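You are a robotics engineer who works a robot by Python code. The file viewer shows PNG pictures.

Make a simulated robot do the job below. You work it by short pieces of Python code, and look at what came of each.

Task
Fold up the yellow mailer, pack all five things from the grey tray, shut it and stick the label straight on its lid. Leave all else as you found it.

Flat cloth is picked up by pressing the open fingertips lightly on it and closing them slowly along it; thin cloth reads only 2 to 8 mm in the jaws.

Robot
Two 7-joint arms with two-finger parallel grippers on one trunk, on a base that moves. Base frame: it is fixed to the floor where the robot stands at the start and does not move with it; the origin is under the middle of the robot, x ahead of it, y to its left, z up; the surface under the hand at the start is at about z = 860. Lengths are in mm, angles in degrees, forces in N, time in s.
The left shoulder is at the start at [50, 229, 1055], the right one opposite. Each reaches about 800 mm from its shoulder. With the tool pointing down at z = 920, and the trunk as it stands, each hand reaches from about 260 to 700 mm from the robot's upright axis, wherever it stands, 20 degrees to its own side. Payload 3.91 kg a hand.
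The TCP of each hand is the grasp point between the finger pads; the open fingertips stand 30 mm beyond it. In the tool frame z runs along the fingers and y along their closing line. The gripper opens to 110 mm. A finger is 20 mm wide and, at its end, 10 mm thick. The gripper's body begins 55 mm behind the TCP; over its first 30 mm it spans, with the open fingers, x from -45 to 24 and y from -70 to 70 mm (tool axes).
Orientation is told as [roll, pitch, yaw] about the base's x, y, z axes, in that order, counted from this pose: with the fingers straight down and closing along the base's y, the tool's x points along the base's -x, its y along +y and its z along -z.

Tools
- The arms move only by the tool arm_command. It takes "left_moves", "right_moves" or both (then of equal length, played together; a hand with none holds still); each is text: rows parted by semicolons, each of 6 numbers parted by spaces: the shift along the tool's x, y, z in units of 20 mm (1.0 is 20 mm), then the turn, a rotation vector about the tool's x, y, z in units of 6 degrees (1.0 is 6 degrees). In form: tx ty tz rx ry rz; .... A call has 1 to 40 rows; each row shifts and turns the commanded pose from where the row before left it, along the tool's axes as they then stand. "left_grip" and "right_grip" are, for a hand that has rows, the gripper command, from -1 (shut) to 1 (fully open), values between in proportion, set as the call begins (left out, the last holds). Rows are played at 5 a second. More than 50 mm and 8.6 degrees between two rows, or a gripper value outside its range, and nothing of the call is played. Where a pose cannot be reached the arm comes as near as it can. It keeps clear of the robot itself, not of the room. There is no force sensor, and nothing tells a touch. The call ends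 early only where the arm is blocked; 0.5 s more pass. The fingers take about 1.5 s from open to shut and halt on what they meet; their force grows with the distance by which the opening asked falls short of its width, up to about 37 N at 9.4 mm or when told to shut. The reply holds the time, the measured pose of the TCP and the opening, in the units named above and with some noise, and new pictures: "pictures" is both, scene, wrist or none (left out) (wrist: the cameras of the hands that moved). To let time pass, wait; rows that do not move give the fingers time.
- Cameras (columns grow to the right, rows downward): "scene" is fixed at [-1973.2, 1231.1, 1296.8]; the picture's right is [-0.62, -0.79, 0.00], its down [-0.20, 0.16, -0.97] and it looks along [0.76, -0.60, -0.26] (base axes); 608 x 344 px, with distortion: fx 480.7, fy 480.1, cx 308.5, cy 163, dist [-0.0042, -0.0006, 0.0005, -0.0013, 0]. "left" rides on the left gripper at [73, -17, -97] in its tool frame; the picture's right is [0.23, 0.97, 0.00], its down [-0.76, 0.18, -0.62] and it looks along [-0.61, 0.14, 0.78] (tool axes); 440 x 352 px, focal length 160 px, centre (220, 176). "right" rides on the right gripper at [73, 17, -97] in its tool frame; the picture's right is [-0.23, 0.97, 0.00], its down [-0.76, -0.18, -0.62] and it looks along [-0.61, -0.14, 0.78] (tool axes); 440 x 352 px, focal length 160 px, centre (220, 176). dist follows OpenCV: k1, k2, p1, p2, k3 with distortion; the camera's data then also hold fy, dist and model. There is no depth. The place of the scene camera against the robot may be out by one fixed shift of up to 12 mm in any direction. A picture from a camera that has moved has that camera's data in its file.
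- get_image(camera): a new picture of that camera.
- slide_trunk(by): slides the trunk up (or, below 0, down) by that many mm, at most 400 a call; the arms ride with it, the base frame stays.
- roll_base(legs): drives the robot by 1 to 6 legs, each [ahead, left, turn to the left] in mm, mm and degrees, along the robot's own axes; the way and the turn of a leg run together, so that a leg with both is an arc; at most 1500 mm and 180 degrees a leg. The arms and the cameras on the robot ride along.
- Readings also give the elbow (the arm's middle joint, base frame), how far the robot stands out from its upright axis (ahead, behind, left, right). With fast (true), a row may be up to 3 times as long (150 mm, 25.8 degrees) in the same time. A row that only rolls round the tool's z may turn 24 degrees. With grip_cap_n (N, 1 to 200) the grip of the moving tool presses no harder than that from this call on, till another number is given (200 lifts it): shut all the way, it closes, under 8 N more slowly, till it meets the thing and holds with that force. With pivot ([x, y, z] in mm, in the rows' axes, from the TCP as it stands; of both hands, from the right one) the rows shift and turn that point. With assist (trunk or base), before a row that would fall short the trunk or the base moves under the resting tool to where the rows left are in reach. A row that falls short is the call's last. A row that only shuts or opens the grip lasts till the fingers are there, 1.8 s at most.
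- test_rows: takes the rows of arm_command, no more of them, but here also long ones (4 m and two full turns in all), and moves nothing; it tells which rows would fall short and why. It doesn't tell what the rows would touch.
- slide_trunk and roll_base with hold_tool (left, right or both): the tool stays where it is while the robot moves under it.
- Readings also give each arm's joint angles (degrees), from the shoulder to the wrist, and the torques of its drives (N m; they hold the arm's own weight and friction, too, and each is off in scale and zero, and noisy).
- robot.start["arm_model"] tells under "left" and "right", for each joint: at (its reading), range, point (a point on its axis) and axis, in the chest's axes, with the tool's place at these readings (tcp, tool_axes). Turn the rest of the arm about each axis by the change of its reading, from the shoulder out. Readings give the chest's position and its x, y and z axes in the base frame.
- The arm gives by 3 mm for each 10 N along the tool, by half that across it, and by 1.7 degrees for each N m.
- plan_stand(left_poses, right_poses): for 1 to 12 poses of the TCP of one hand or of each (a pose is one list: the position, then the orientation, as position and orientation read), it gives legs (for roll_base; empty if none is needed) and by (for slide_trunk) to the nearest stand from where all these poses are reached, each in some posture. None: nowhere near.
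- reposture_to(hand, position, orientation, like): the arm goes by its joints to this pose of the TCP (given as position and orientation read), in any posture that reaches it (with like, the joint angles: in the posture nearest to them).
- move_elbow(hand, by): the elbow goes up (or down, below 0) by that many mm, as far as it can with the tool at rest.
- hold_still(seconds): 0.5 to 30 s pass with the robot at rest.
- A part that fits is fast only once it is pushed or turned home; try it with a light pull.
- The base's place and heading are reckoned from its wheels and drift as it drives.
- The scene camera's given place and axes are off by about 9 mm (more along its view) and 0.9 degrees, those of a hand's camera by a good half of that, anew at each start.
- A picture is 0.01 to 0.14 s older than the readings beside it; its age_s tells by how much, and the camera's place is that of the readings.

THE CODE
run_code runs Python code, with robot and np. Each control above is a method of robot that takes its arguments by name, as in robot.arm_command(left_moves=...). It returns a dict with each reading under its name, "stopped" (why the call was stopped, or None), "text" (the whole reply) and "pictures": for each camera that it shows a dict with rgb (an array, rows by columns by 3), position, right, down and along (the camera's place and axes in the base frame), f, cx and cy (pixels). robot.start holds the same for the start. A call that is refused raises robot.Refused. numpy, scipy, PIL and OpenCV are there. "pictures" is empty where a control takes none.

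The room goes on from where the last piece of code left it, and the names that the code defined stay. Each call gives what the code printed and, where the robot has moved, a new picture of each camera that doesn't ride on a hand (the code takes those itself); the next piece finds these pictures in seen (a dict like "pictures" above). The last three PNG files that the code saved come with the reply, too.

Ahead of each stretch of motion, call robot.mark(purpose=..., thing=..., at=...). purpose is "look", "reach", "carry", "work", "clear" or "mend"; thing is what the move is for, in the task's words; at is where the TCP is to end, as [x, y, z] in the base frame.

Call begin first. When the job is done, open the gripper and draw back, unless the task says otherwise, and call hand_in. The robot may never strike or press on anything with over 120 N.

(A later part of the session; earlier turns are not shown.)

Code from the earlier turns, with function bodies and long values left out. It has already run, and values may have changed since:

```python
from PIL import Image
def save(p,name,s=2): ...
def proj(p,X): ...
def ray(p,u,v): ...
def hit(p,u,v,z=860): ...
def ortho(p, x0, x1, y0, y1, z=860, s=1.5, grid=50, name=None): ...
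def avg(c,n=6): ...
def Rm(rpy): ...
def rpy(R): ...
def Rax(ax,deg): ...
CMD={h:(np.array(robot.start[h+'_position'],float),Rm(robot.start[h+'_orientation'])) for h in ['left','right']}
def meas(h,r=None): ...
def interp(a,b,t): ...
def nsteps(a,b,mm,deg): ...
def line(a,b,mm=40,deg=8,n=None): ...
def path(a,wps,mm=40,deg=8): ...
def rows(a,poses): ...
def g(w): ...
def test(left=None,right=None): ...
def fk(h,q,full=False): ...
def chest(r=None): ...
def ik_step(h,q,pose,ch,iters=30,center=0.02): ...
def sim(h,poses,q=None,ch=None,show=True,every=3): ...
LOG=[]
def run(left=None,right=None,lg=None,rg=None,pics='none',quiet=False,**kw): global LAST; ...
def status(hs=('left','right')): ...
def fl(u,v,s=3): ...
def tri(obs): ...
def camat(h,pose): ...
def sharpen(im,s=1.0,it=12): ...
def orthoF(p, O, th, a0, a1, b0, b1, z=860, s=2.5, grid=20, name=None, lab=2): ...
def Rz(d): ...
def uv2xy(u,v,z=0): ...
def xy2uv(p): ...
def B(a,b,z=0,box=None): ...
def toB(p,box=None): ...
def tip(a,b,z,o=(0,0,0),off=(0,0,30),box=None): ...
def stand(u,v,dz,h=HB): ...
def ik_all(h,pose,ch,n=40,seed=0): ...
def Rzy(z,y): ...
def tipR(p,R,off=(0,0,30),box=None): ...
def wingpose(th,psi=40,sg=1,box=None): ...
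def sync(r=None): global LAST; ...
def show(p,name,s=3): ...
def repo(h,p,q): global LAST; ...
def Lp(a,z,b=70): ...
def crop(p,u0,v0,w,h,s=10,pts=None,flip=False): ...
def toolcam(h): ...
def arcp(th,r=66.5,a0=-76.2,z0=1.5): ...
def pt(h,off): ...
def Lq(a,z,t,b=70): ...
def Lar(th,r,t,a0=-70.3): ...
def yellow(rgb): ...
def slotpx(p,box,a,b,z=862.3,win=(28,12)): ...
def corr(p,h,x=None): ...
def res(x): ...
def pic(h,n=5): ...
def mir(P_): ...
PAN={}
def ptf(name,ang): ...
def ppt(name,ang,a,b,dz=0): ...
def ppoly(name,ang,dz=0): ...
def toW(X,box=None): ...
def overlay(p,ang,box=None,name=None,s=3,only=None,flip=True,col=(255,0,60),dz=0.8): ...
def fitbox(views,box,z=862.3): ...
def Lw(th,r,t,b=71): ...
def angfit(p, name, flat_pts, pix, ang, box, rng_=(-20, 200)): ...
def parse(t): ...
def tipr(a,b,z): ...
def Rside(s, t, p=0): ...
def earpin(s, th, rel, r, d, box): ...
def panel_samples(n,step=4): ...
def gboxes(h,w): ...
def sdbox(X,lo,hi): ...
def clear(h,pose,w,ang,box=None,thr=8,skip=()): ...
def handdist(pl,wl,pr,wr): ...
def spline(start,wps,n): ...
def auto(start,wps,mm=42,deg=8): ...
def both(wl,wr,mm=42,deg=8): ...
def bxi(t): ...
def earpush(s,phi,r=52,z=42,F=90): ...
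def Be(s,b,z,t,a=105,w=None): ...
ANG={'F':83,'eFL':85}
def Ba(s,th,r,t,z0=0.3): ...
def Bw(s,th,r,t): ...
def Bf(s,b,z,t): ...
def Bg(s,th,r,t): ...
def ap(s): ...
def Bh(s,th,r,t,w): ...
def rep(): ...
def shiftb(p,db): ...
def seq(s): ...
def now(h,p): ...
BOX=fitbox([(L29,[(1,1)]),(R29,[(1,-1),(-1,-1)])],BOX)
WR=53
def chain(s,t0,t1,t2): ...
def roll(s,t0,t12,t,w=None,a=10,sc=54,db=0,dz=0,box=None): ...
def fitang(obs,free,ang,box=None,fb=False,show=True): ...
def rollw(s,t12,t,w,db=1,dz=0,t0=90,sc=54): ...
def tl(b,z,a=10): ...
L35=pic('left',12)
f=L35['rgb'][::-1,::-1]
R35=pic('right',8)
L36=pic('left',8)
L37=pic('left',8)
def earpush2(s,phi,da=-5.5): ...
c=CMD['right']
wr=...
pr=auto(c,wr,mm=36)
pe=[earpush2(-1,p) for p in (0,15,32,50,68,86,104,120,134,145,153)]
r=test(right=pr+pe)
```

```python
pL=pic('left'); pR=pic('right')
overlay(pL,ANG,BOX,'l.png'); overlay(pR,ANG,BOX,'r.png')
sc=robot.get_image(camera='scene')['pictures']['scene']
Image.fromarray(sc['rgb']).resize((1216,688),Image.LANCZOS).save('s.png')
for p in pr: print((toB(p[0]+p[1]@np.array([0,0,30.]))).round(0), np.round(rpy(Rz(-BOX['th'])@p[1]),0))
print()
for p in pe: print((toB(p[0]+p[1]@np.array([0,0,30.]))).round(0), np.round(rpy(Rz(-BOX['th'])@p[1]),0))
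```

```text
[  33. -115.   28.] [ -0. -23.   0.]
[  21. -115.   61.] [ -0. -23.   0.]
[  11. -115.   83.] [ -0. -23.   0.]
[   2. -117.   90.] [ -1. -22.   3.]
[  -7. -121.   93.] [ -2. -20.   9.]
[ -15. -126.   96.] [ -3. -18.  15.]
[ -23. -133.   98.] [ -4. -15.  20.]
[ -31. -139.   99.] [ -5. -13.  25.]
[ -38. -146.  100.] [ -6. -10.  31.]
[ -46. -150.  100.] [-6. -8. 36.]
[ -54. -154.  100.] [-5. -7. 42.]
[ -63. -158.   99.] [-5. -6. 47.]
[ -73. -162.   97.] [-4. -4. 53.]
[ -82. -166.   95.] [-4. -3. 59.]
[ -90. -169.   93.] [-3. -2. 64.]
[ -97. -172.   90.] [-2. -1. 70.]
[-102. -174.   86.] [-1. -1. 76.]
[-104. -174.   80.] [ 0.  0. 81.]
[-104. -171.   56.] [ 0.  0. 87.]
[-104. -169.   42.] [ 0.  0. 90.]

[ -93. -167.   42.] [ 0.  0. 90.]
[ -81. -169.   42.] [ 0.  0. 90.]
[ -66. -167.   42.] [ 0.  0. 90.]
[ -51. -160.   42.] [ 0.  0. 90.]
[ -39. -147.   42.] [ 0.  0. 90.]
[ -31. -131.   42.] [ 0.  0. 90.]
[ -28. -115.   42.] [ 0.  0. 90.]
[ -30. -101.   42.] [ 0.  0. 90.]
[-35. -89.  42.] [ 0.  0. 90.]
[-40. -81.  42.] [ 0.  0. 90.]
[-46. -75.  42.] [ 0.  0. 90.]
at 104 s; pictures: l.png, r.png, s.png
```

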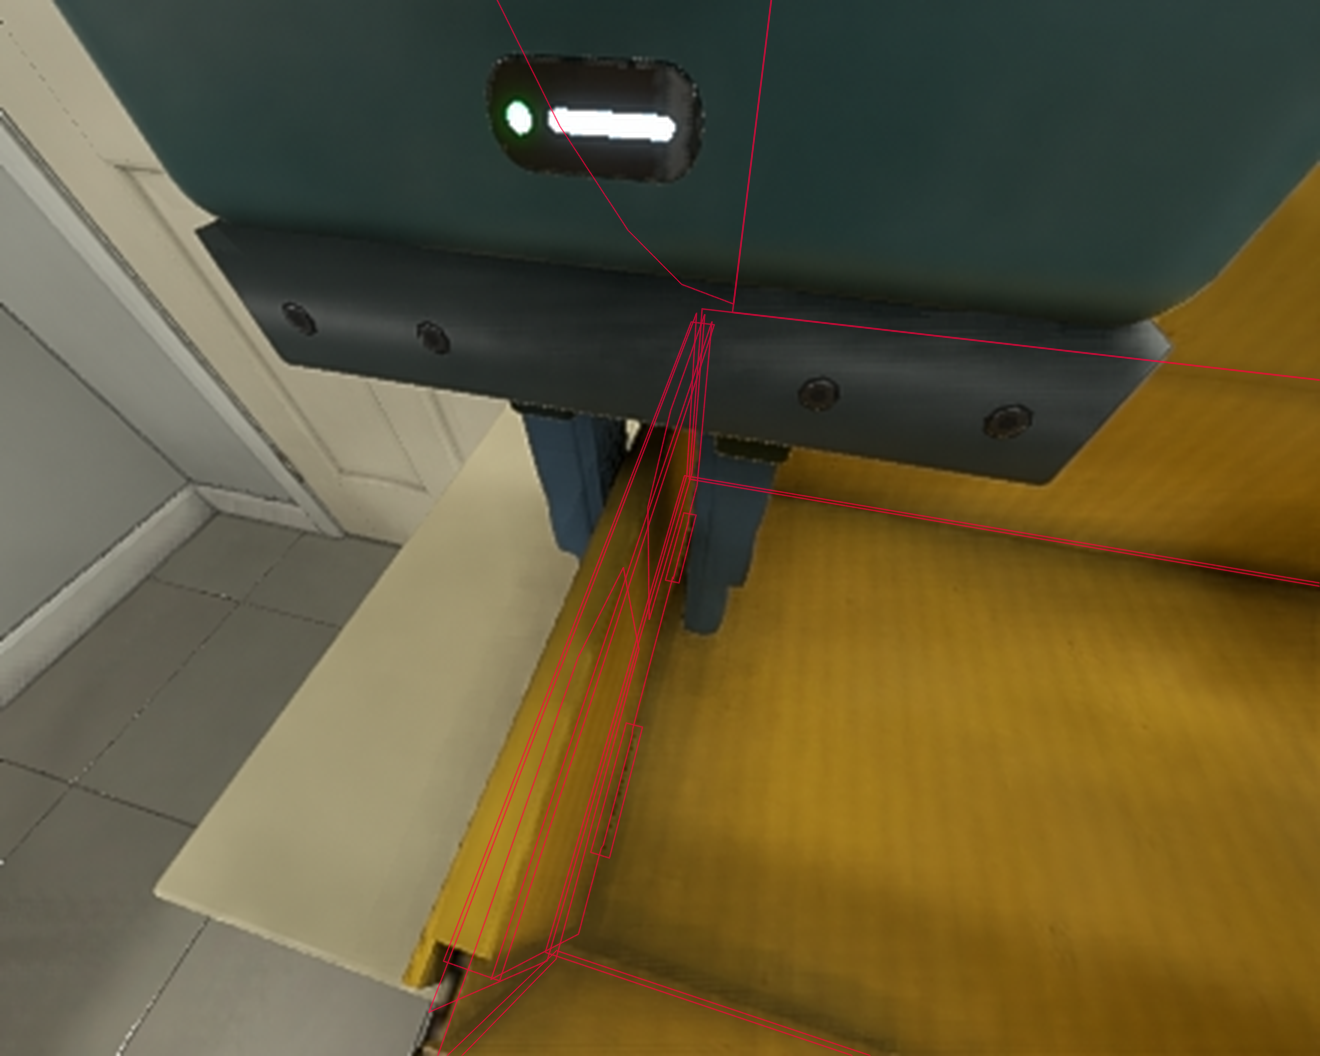

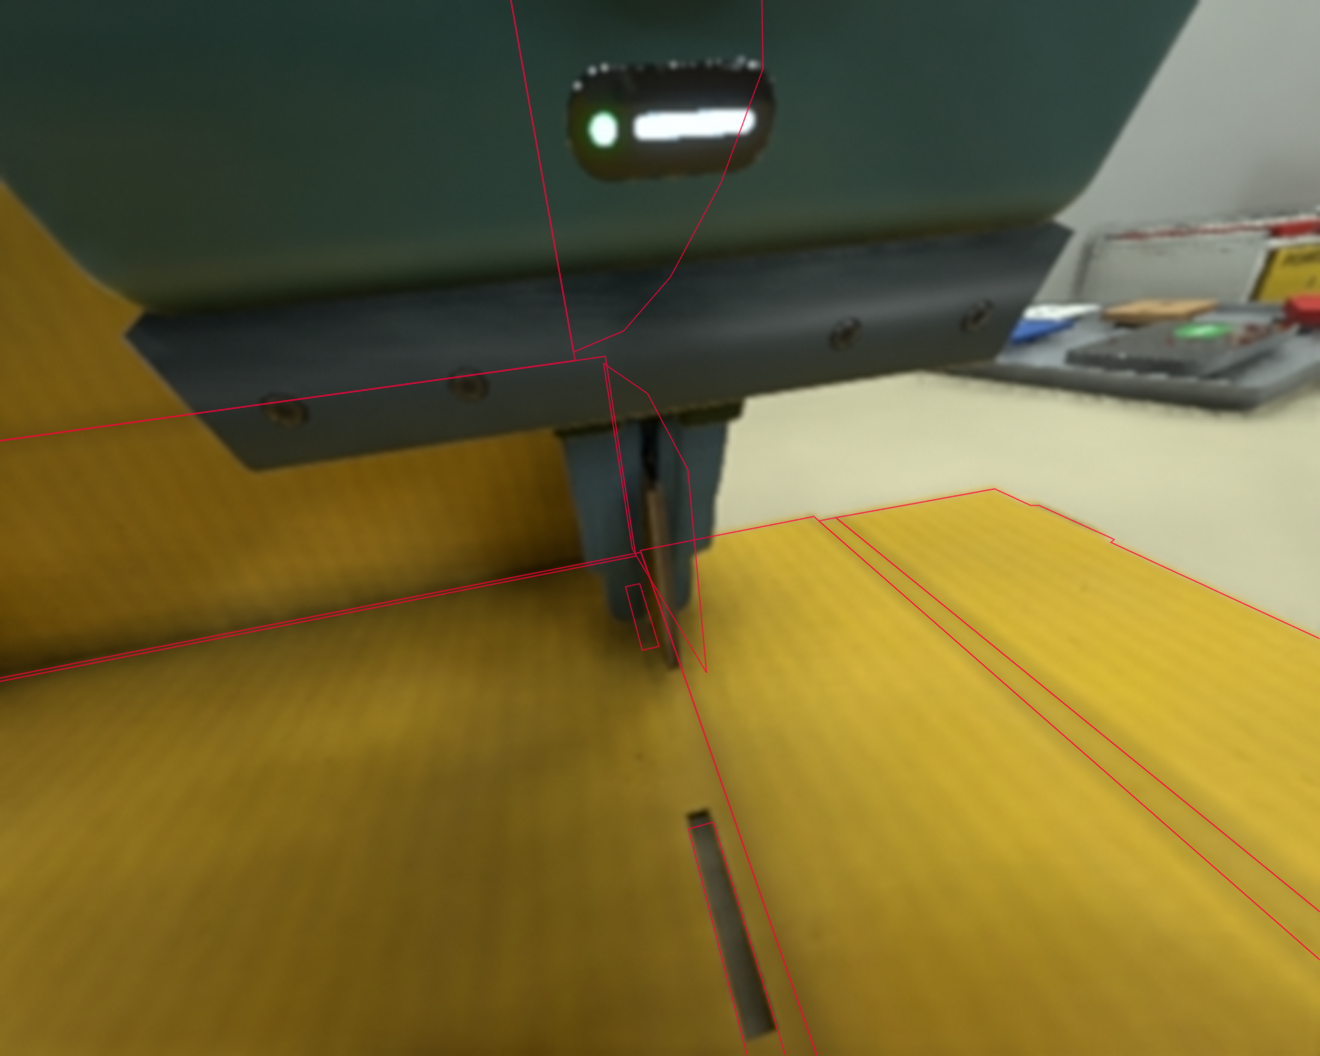

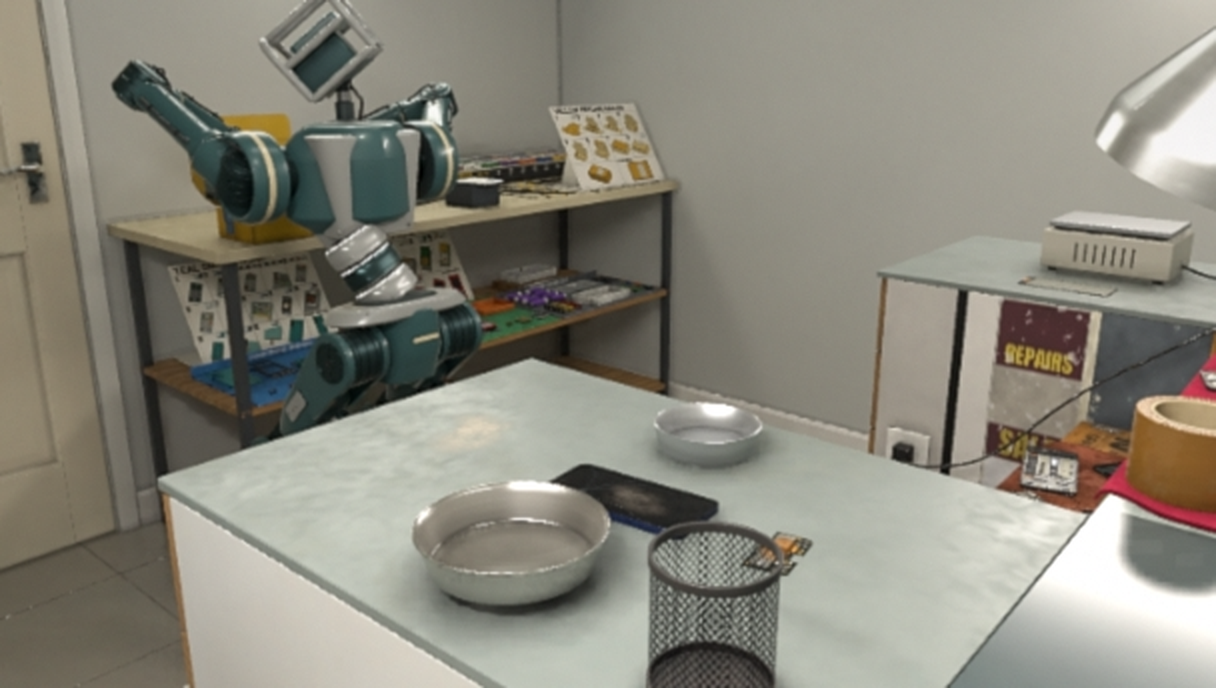

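```python
robot.mark(purpose='work',thing='yellow mailer (hold left side wall)',at=tl(115.5,18)[0].tolist())
run(left=[tl(115.5,18)]*2,lg=0)
robot.mark(purpose='reach',thing='yellow mailer (right front ear)',at=pr[-1][0].tolist())
run(right=pr[:4],rg=20)
run(right=pr[4:],rg=0)
pR=pic('right'); overlay(pR,ANG,BOX,'r.png')
pL=pic('left'); overlay(pL,ANG,BOX,'l.png')
```

```text
left t=104.9 [371.3 525.4 908.8] [0.0, -0.3, 11.3] w 9.2 err [-2.3 -0.8  0.8] [ 0.1 -0.3  0. ] q [126, 15, -127, 100, 124, -63, 65]
right t=106.1 [400.9 293.8 978.1] [-0.8, -21.8, 14.5] w 20.4 err [ 1.2 -0.2  0.7] [0.  0.1 0.1] q [133, 48, -118, 124, 96, -71, 68]
right t=109.9 [318.3 224.7 931.1] [0.3, -0.1, 101.2] w 0.0 err [ 1.  -0.2 -0.9] [ 0.   0.3 -0.1] q [127, 62, -116, 132, 108, -85, -26]
at 110 s; pictures: scene, r.png, l.png
```

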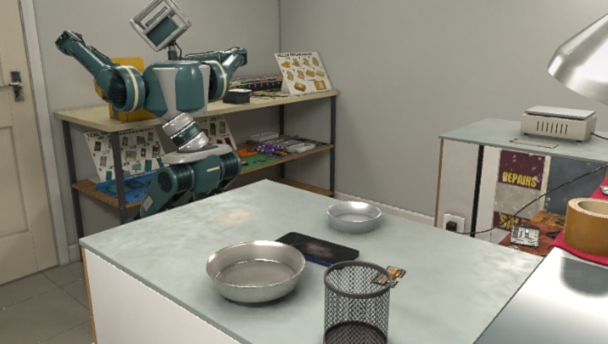

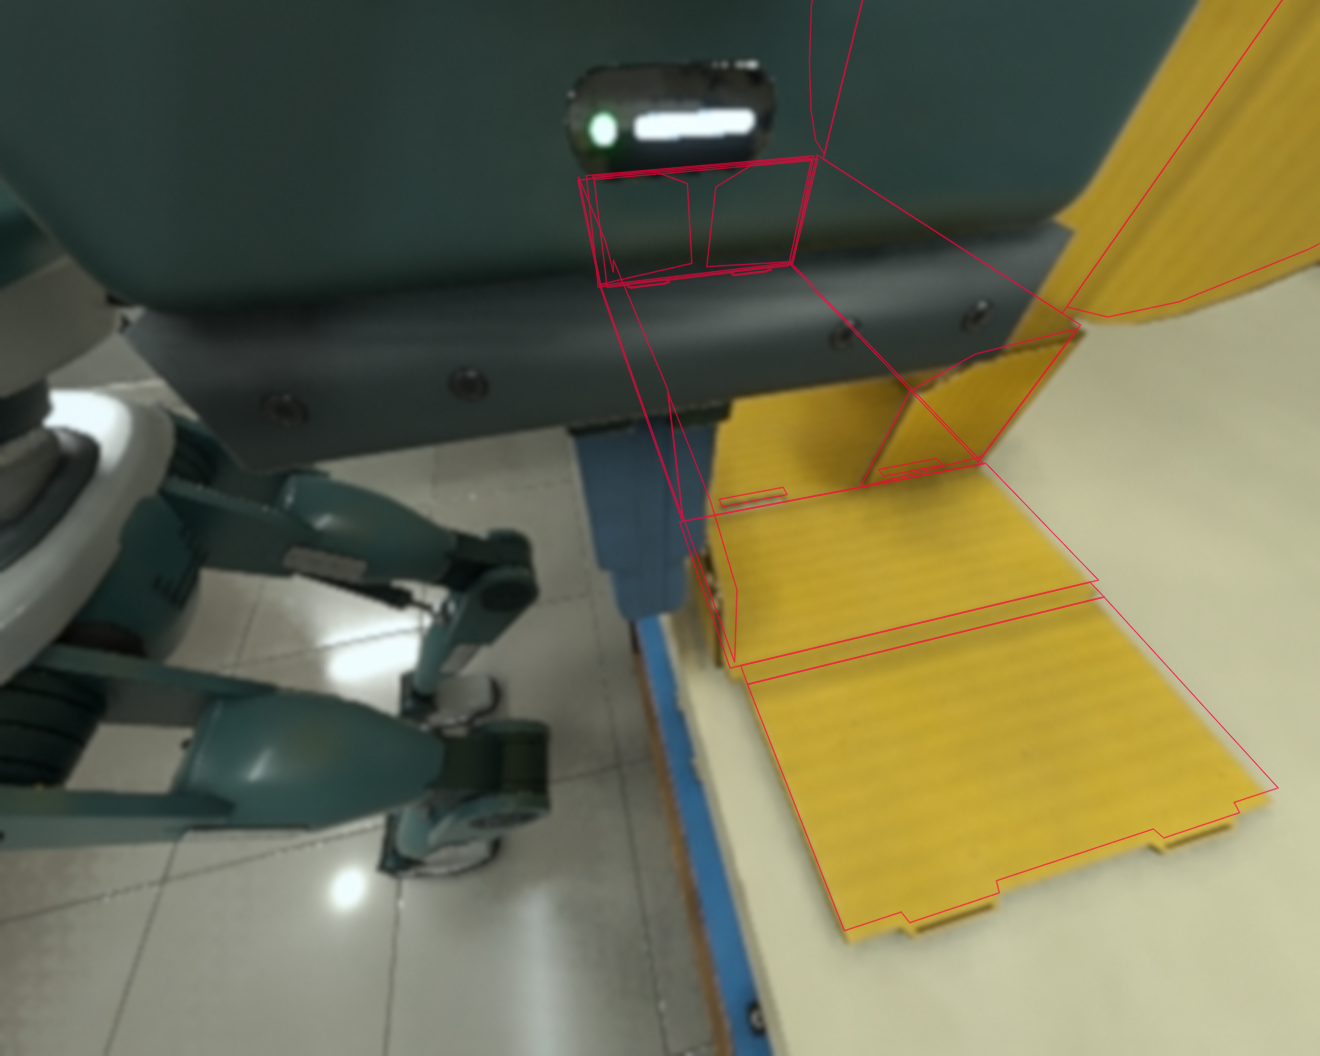

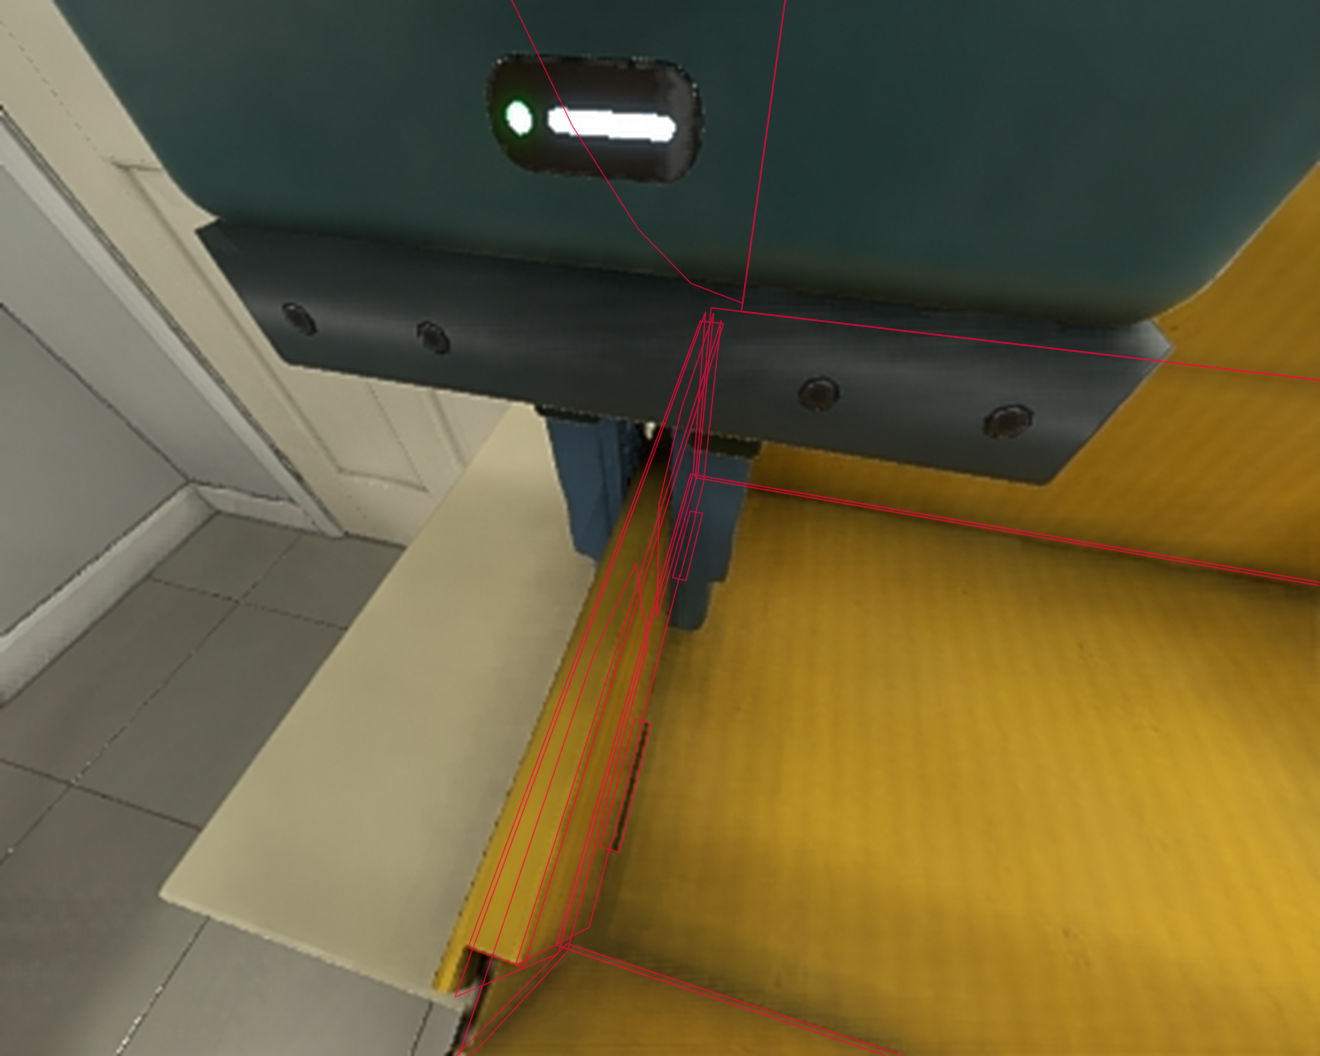

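```python
robot.mark(purpose='work',thing='yellow mailer (fold right front ear)',at=pe[-1][0].tolist())
run(right=pe)
LAST=robot.hold_still(seconds=3.0); status()
pR=pic('right'); ANG2=dict(ANG,eFR=150); overlay(pR,ANG2,BOX,'r.png')
pL=pic('left'); overlay(pL,ANG2,BOX,'l.png')
```

```text
right t=112.5 [358.7 328.9 930.8] [0.3, -0.1, 101.1] w 0.0 err [ 2.5  0.7 -1.2] [ 0.   0.3 -0.2] q [120, 39, -112, 116, 110, -78, -20]
left t=115.5 [372.3 525.2 908.1] [0.0, -0.2, 11.2] w 8.7 err [-1.3 -1.   0.1] [ 0.  -0.2 -0.1] q [126, 15, -127, 100, 124, -63, 65]
right t=115.5 [358.5 328.8 930.8] [0.3, -0.1, 101.1] w 0.0 err [ 2.3  0.6 -1.2] [ 0.   0.3 -0.2] q [120, 39, -112, 116, 110, -78, -20]
at 115 s; pictures: scene, r.png, l.png
```

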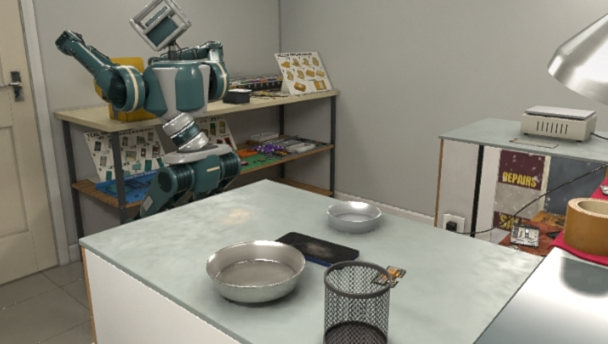

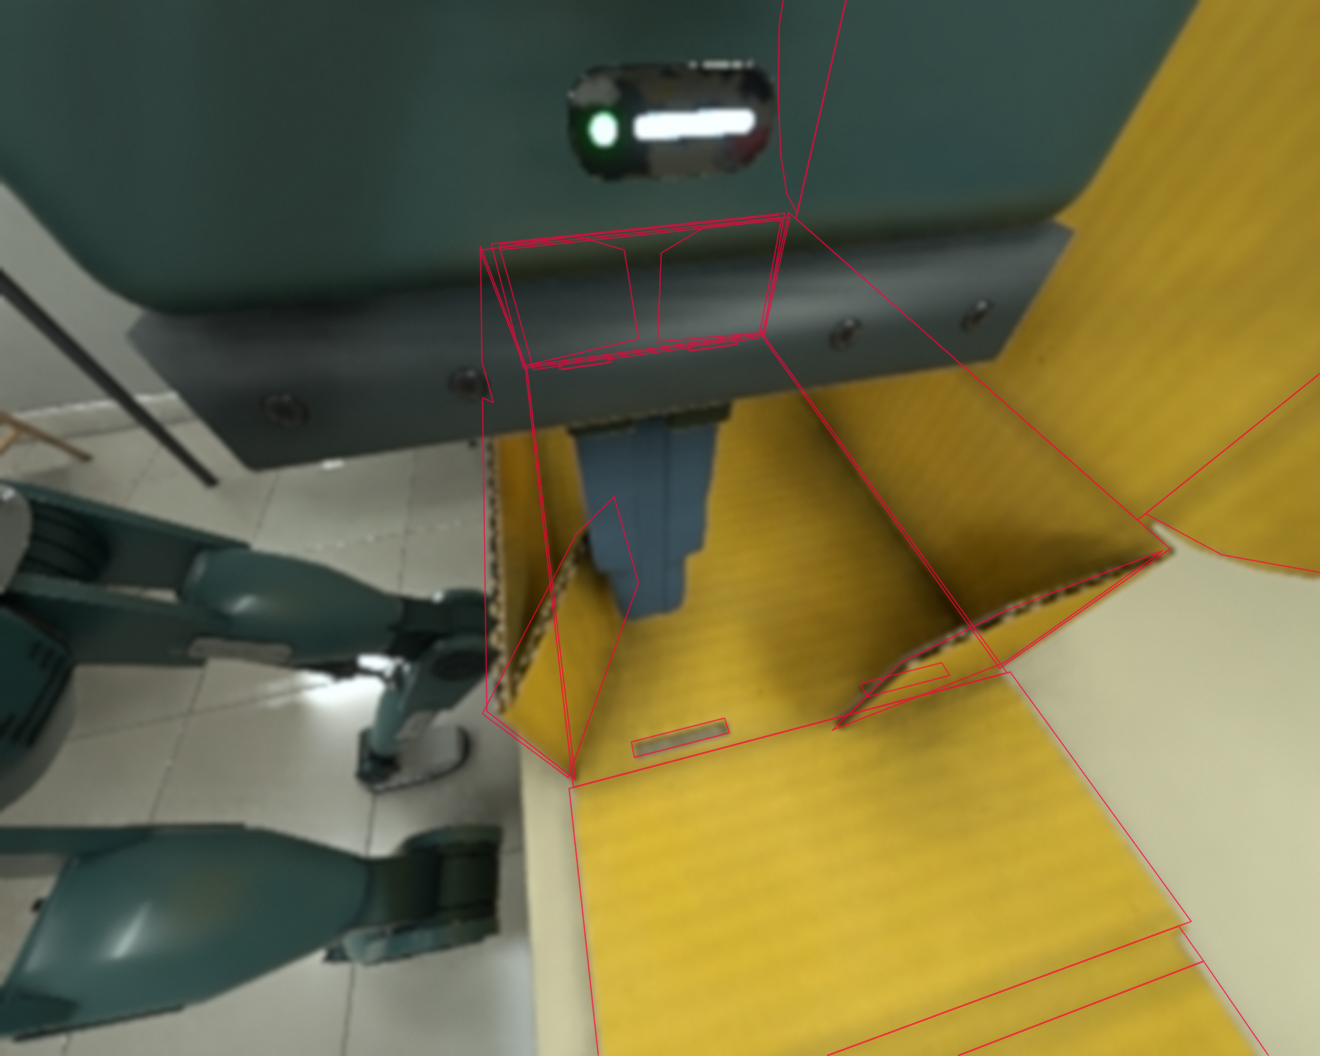

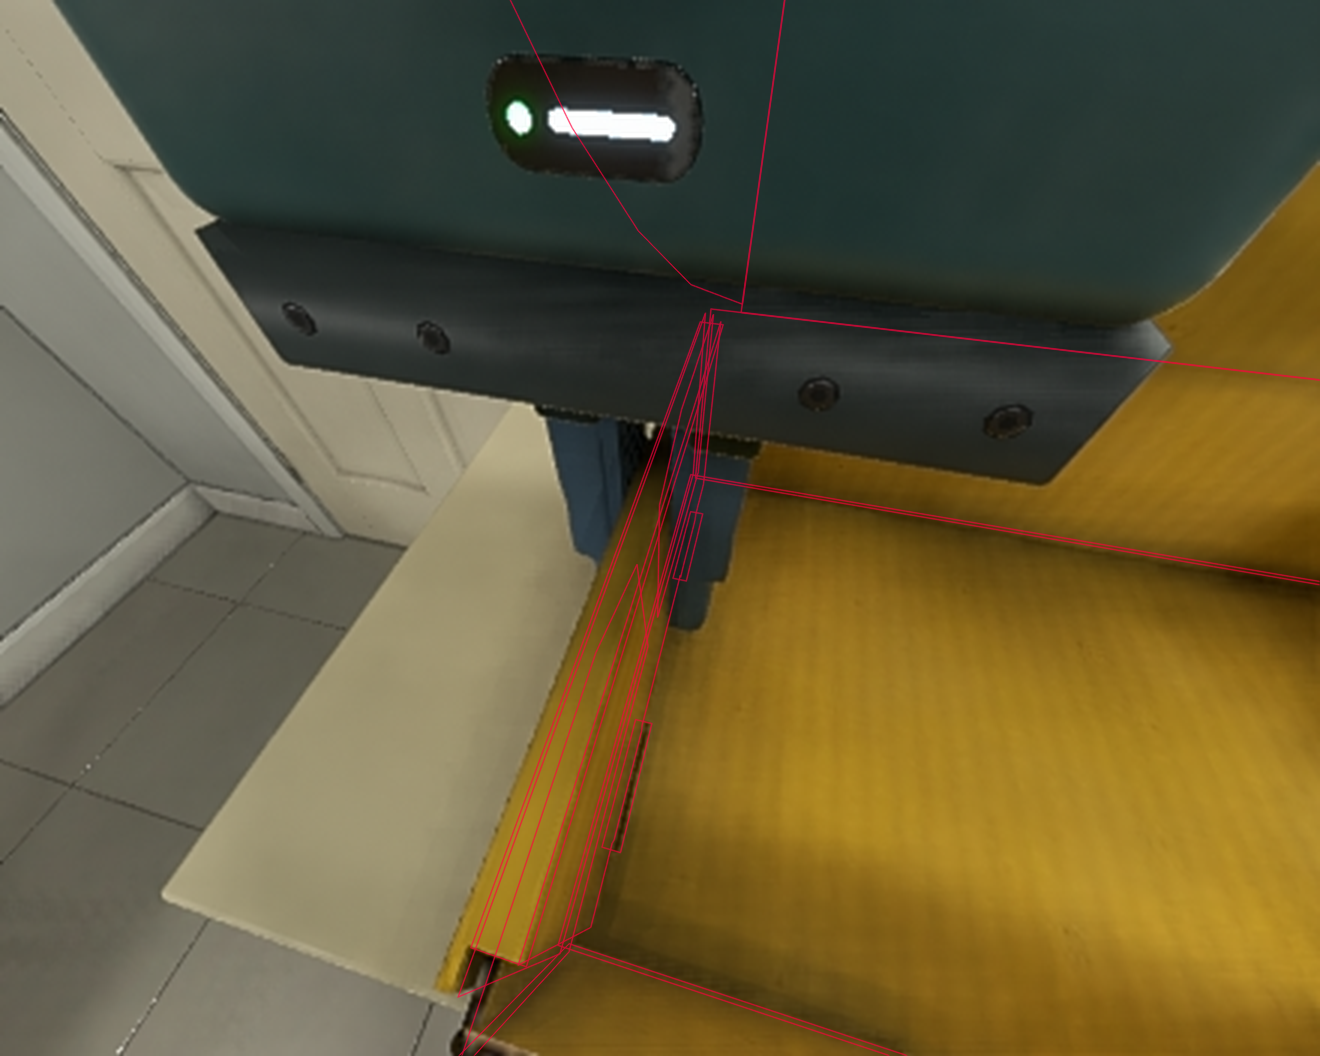

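```python
for k,v in PAN.items(): print(k,v)
def toW(X,box=None):
    box=box or BOX; R=box.get('R',None)
    if R is None: R=Rz(box['th'])
    return np.asarray(X,float)@R.T+box['O']
def tiltbox(th,box=None,b0=118.5):
    box=box or BOX; Rt=Rz(box['th'])@Rax([1,0,0],-th)@Rz(-box['th']); c=B(0,b0,0,box)
    return dict(O=c+Rt@(box['O']-c),th=box['th'],R=Rt@Rz(box['th'])),Rt,c
def tiltpose(p,th):
    _,Rt,c=tiltbox(th); return (c+Rt@(p[0]-c),Rt@p[1])
ANG['eFR']=85
for t0,t12 in ((22,8),(18,5),(25,8)):
    p=roll(-1,t0,t12,45,w=WR,sc=47)
    print(t0,t12,toB(p[0]).round(1),'inner tip back',toB(p[0]+p[1]@np.array([0,WR/2+10,30])).round(1),'outer tip',toB(p[0]+p[1]@np.array([0,-WR/2-10,30])).round(1),clear('right',p,WR,ANG,tiltbox(10.5)[0],thr=15))
print(toB(toW(ppt('iR',ANG,10,-263,0),tiltbox(10.5)[0])))
```

```text
base (None, None, [(-76.2, -117.5), (76.2, -117.5), (76.2, 117.5), (-76.2, 117.5)])
F ('base', ((-76.2, 0), (0, 1)), [(-76.2, -115.3), (-146, -115.3), (-146, -11), (-136, 0), (-146, 11), (-146, 115.3), (-76.2, 115.3)])
K ('base', ((76.2, 0), (0, -1)), [(76.2, -115.3), (146.5, -115.3), (146.5, 115.3), (76.2, 115.3)])
lid ('K', ((146.5, 0), (0, -1)), [(146.5, -106), (294, -106), (294, 106), (146.5, 106)])
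T ('lid', ((294, 0), (0, -1)), [(294, -103), (340, -102), (352, -96), (356, -85), (356, 85), (352, 96), (340, 102), (294, 103)])
eFL ('F', ((0, 115.3), (1, 0)), [(-79, 115.3), (-79, 186), (-130, 186), (-141.5, 163), (-144.5, 115.3)])
eKL ('K', ((0, 115.3), (1, 0)), [(79, 115.3), (79, 186), (130, 186), (141.5, 163), (144.5, 115.3)])
oL ('base', ((0, 117.5), (1, 0)), [(-77.5, 117.5), (-77.5, 187), (77.5, 187), (77.5, 117.5)])
sL ('oL', ((0, 187), (1, 0)), [(-73.5, 187), (-73.5, 194), (73.5, 194), (73.5, 187)])
iL ('sL', ((0, 194), (1, 0)), [(-73.5, 194), (-71.5, 262), (-55, 262), (-54, 264.5), (-27, 264.5), (-26, 262), (26, 262), (27, 264.5), (54, 264.5), (55, 262), (71.5, 262), (73.5, 194)])
wL ('lid', ((0, 106), (1, 0)), [(149, 106), (153, 122), (166, 138), (188, 155), (212, 168), (268, 168), (288, 106)])
slotL1 ('base', None, [(24.7, 108.8), (56.3, 108.8), (56.3, 113.6), (24.7, 113.6)])
slotL-1 ('base', None, [(-24.7, 108.8), (-56.3, 108.8), (-56.3, 113.6), (-24.7, 113.6)])
eFR ('F', ((0, -115.3), (-1, 0)), [(-79, -115.3), (-79, -186), (-130, -186), (-141.5, -163), (-144.5, -115.3)])
eKR ('K', ((0, -115.3), (-1, 0)), [(79, -115.3), (79, -186), (130, -186), (141.5, -163), (144.5, -115.3)])
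oR ('base', ((0, -117.5), (-1, 0)), [(-77.5, -117.5), (-77.5, -187), (77.5, -187), (77.5, -117.5)])
sR ('oR', ((0, -187), (-1, 0)), [(-73.5, -187), (-73.5, -194), (73.5, -194), (73.5, -187)])
iR ('sR', ((0, -194), (-1, 0)), [(-73.5, -194), (-71.5, -262), (-55, -262), (-54, -264.5), (-27, -264.5), (-26, -262), (26, -262), (27, -264.5), (54, -264.5), (55, -262), (71.5, -262), (73.5, -194)])
wR ('lid', ((0, -106), (-1, 0)), [(149, -106), (153, -122), (166, -138), (188, -155), (212, -168), (268, -168), (288, -106)])
slotR1 ('base', None, [(24.7, -108.8), (56.3, -108.8), (56.3, -113.6), (24.7, -113.6)])
slotR-1 ('base', None, [(-24.7, -108.8), (-56.3, -108.8), (-56.3, -113.6), (-24.7, -113.6)])
22 8 [  10.  -280.1   43.8] inner tip back [  10.  -233.1   48.4] outer tip [  10.  -284.7   -3.3] [('iR', 'f+0', 6.7), ('iR', 'f+1', -4.8)]
18 5 [  10.  -285.7   31. ] inner tip back [  10.  -238.7   35.6] outer tip [  10.  -290.3  -16.1] [('iR', 'f+1', 8.1)]
25 8 [  10.  -276.7   50.5] inner tip back [  10.  -229.7   55.1] outer tip [  10.  -281.3    3.5] [('iR', 'f+0', 0.6), ('iR', 'f+1', -4.7)]
[  10.         -256.33839395   70.99773534]
at 115 s; pictures: none, as the robot has not moved
```

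```python
RS=Rside(-1,45); OFFI=(0,WR/2+10,30)
p_out=tipR((10,-275,62),RS,OFFI)
back=[earpush2(-1,f) for f in (135,112,90)]
wp=[tip(-28,-150,48,(0,0,85)), tipR((-10,-230,62),Rax([1,0,0],22)@Rm([0,0,42])), p_out]
pr2=back+auto(back[-1],wp)
L0=CMD['left']; TILT=13.5
n=len(pr2); tl_=[0]*(n-4)+[2,6,10.5,TILT]
pl2=[tiltpose(L0,t) for t in tl_]
for i,(p,t) in enumerate(zip(pr2,tl_)):
    w=0 if i<5 else WR
    print(i,toB(p[0]+p[1]@np.array([0,0,30.])).round(0),np.round(rpy(Rz(-BOX['th'])@p[1]),0),t,clear('right',p,w,ANG,tiltbox(t)[0],thr=8), round(toB(p[0]+p[1]@np.array([0,-w/2-10,30.]))[2]))
test(pl2,pr2)
```

```text
0 [-35. -88.  42.] [ 0.  0. 90.] 0 [] 42
1 [ -28. -108.   42.] [ 0.  0. 90.] 0 [('eFR', 'f+0', 0.6), ('eFR', 'f+1', 0.4), ('eFR', 'f-0', 1.6), ('eFR', 'f-1', 1.6)] 42
2 [ -30. -127.   42.] [ 0.  0. 90.] 0 [('eFR', 'f+0', -2.7), ('eFR', 'f+1', -2.9), ('eFR', 'f-0', -3.4), ('eFR', 'f-1', -3.9)] 42
3 [ -28. -151.   48.] [ 0. -0. 85.] 0 [] 48
4 [ -25. -170.   52.] [ 2. -3. 78.] 0 [] 51
5 [ -23. -184.   55.] [ 4. -6. 71.] 0 [] 52
6 [ -20. -196.   57.] [ 7. -9. 64.] 0 [] 53
7 [ -17. -206.   59.] [  9. -11.  57.] 0 [] 53
8 [ -14. -216.   61.] [ 12. -13.  49.] 0 [] 53
9 [ -11. -227.   62.] [ 16. -14.  42.] 0 [] 52
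10 [  -8. -239.   62.] [ 21. -14.  35.] 0 [] 49
11 [  -6. -250.   60.] [ 26. -13.  28.] 0 [] 45
12 [  -3. -262.   57.] [ 31. -11.  21.] 0 [] 39
13 [   1. -273.   52.] [35. -8. 15.] 2 [] 32
14 [   4. -284.   47.] [39. -5.  9.] 6 [] 24
15 [   8. -295.   40.] [43. -2.  3.] 10.5 [] 15
16 [  10. -301.   36.] [45.  0.  0.] 13.5 [] 10
every row is in reach
at 115 s; pictures: scene
```

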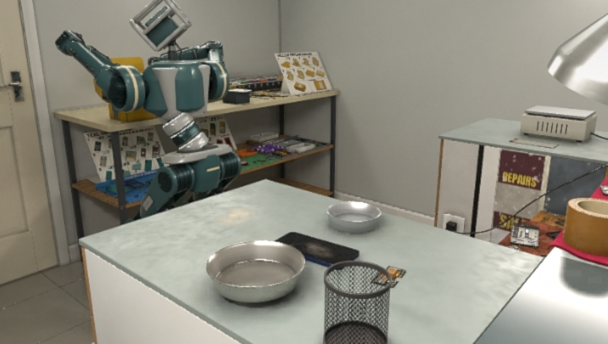

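```python
robot.mark(purpose='clear',thing='yellow mailer (right front ear)',at=pr2[3][0].tolist())
run(right=pr2[:4])
robot.mark(purpose='reach',thing='yellow mailer (right side wall)',at=pr2[-1][0].tolist())
run(left=pl2[4:],right=pr2[4:],rg=WR)
pR=pic('right'); overlay(pR,ANG,tiltbox(TILT)[0],'r.png')
pL=pic('left'); overlay(pL,ANG,tiltbox(TILT)[0],'l.png')
```

```text
right t=116.7 [390.4 258.7 938.2] [0.3, -0.5, 96.0] w 0.0 err [1.9 1.3 0. ] [0.3 0.3 0. ] q [122, 51, -115, 115, 109, -82, -27]
left t=119.8 [371.5 537.1 908.1] [-13.4, -0.2, 11.2] w 8.7 err [ 0.1 -0.1  0.7] [ 0.1 -0.2 -0.1] q [125, 26, -126, 105, 124, -54, 60]
right t=119.8 [460.   96.7 917.4] [45.3, 0.4, 11.3] w 52.9 err [ 1.  -0.4 -0. ] [0.2 0.5 0. ] q [111, 74, -118, 81, 142, -83, -1]
at 120 s; pictures: scene, r.png, l.png
```

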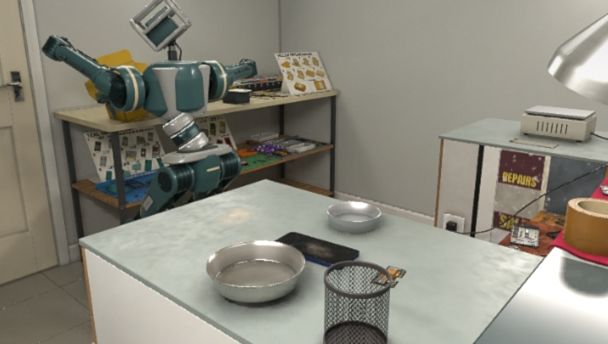

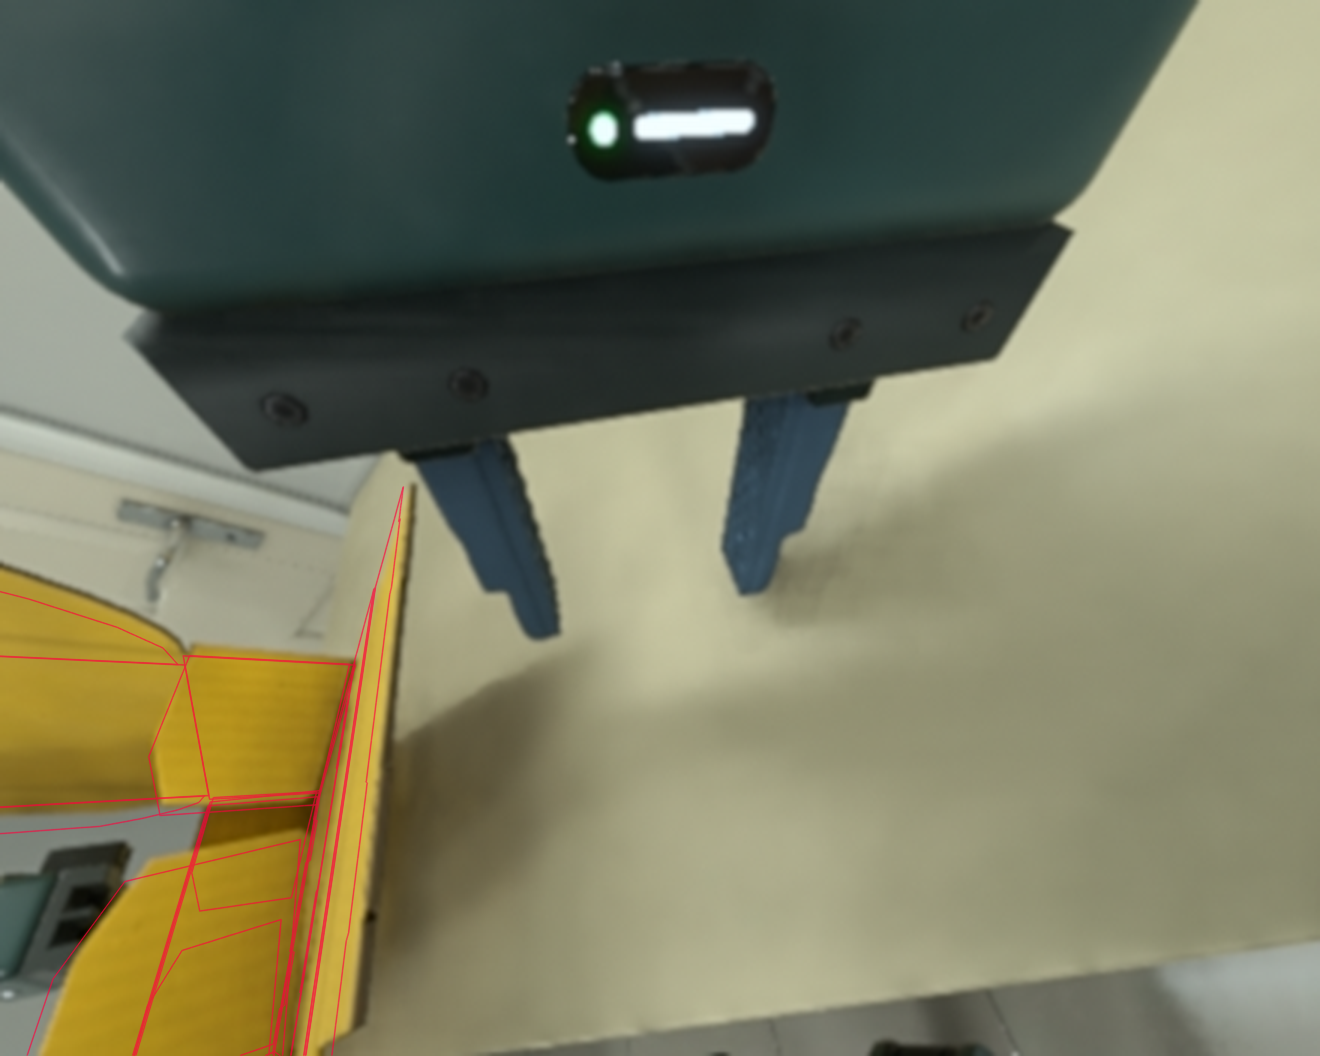

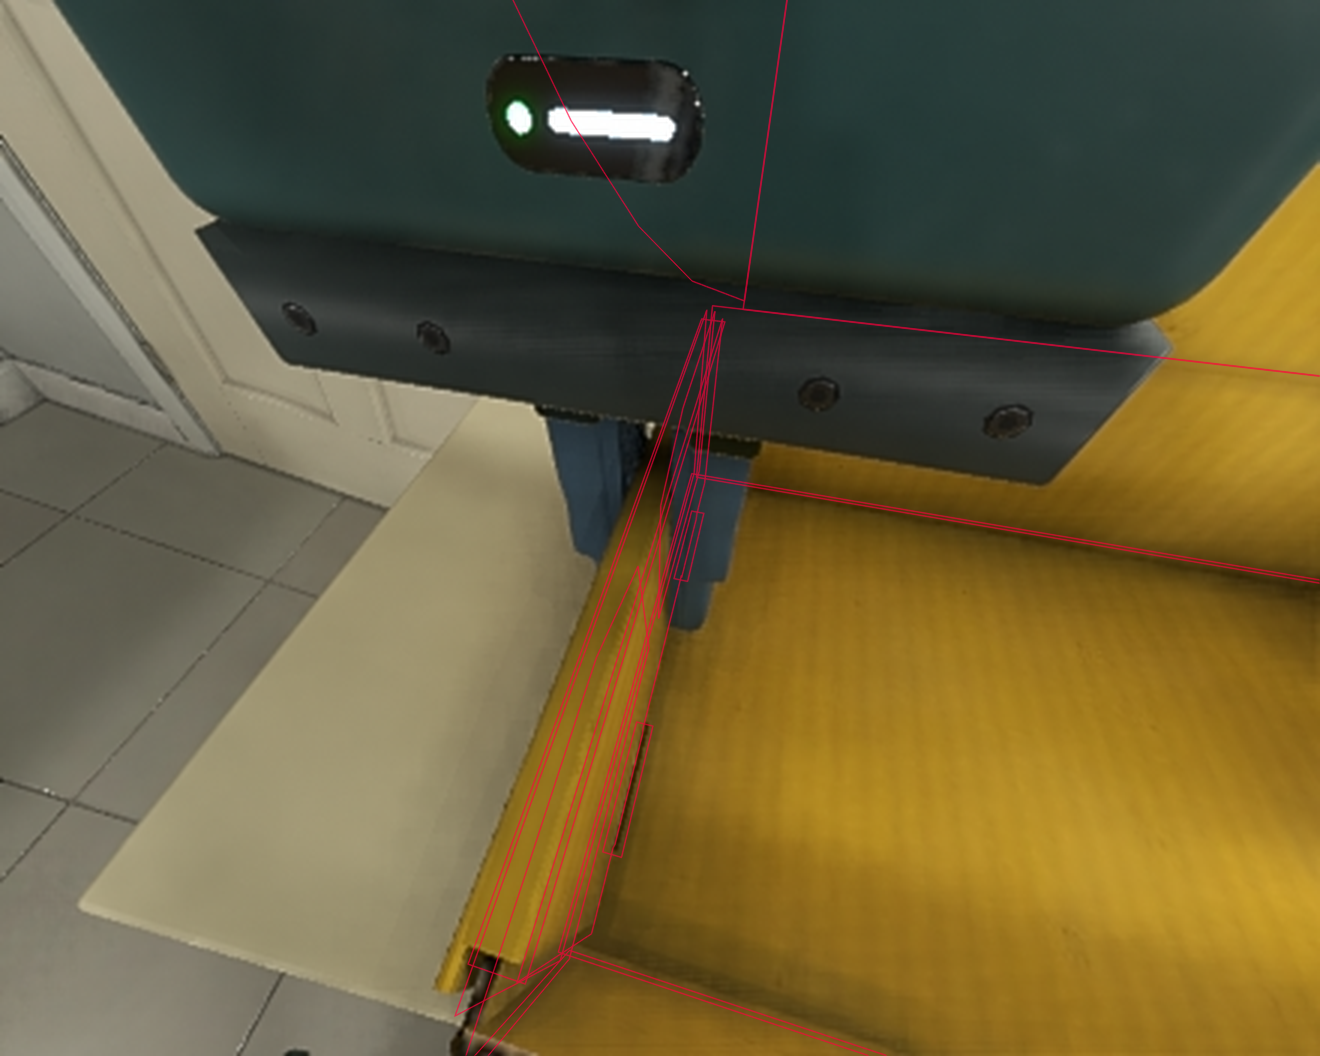

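```python
def rollT(tilt,t0,t12,t=45,w=WR,a=10,sc=54,gap=0):
    s=-1; an=chain(s,t0,t12*0.52,t12*0.48); rel=tilt+t0+t12+t; bx=tiltbox(tilt)[0]
    if rel<90: p=ppt('iR',an,a,s*263,-1.4); off=(0,-s*(w/2+10+gap),30-(69-sc))
    else: p=ppt('iR',an,a,s*(194+sc),-1.4); off=(0,-s*(w/2+10+gap),30)
    return tipR(toB(toW(p,bx)),Rside(s,t),off)
seq=[(13.5,-1.5,0,3),(11,4,1,0),(7.5,13,3,0),(4,24,6,0),(1.3,35,9,0),(0,45,13,0),(0,55,17,0)]
pr3=[rollT(a,b,c,gap=g_,sc=53) for a,b,c,g_ in seq]; pl3=[tiltpose(L0,a[0]) for a in seq]
for p,s_ in zip(pr3,seq): print(s_,toB(p[0]+p[1]@np.array(OFFI)).round(1))
robot.mark(purpose='work',thing='yellow mailer (raise right side wall)',at=pr3[-1][0].tolist())
run(left=pl3,right=pr3)
A=dict(ANG,**chain(-1,55,17*.52,17*.48))
pR=pic('right'); overlay(pR,A,BOX,'r.png')
pL=pic('left'); overlay(pL,A,BOX,'l.png')
```

```text
(13.5, -1.5, 0, 3) [  10. -244.   72.]
(11, 4, 1, 0) [  10.  -242.2   72.7]
(7.5, 13, 3, 0) [  10.  -239.4   74.2]
(4, 24, 6, 0) [  10.  -230.9   80.3]
(1.3, 35, 9, 0) [  10.  -217.    89.3]
(0, 45, 13, 0) [  10.  -200.2  100.3]
(0, 55, 17, 0) [  10.  -178.2  114.7]
left t=121.6 [372.8 525.6 908.6] [-0.1, -0.1, 11.5] w 8.7 err [-0.8 -0.6  0.6] [-0.1 -0.1  0.2] q [126, 15, -127, 100, 124, -63, 65]
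right t=121.6 [443.  192.7 971. ] [45.1, 0.4, 11.4] w 53.1 err [2.9 0.7 0.9] [0.  0.4 0.1] q [117, 71, -114, 95, 142, -75, 16]
at 122 s; pictures: scene, r.png, l.png
```

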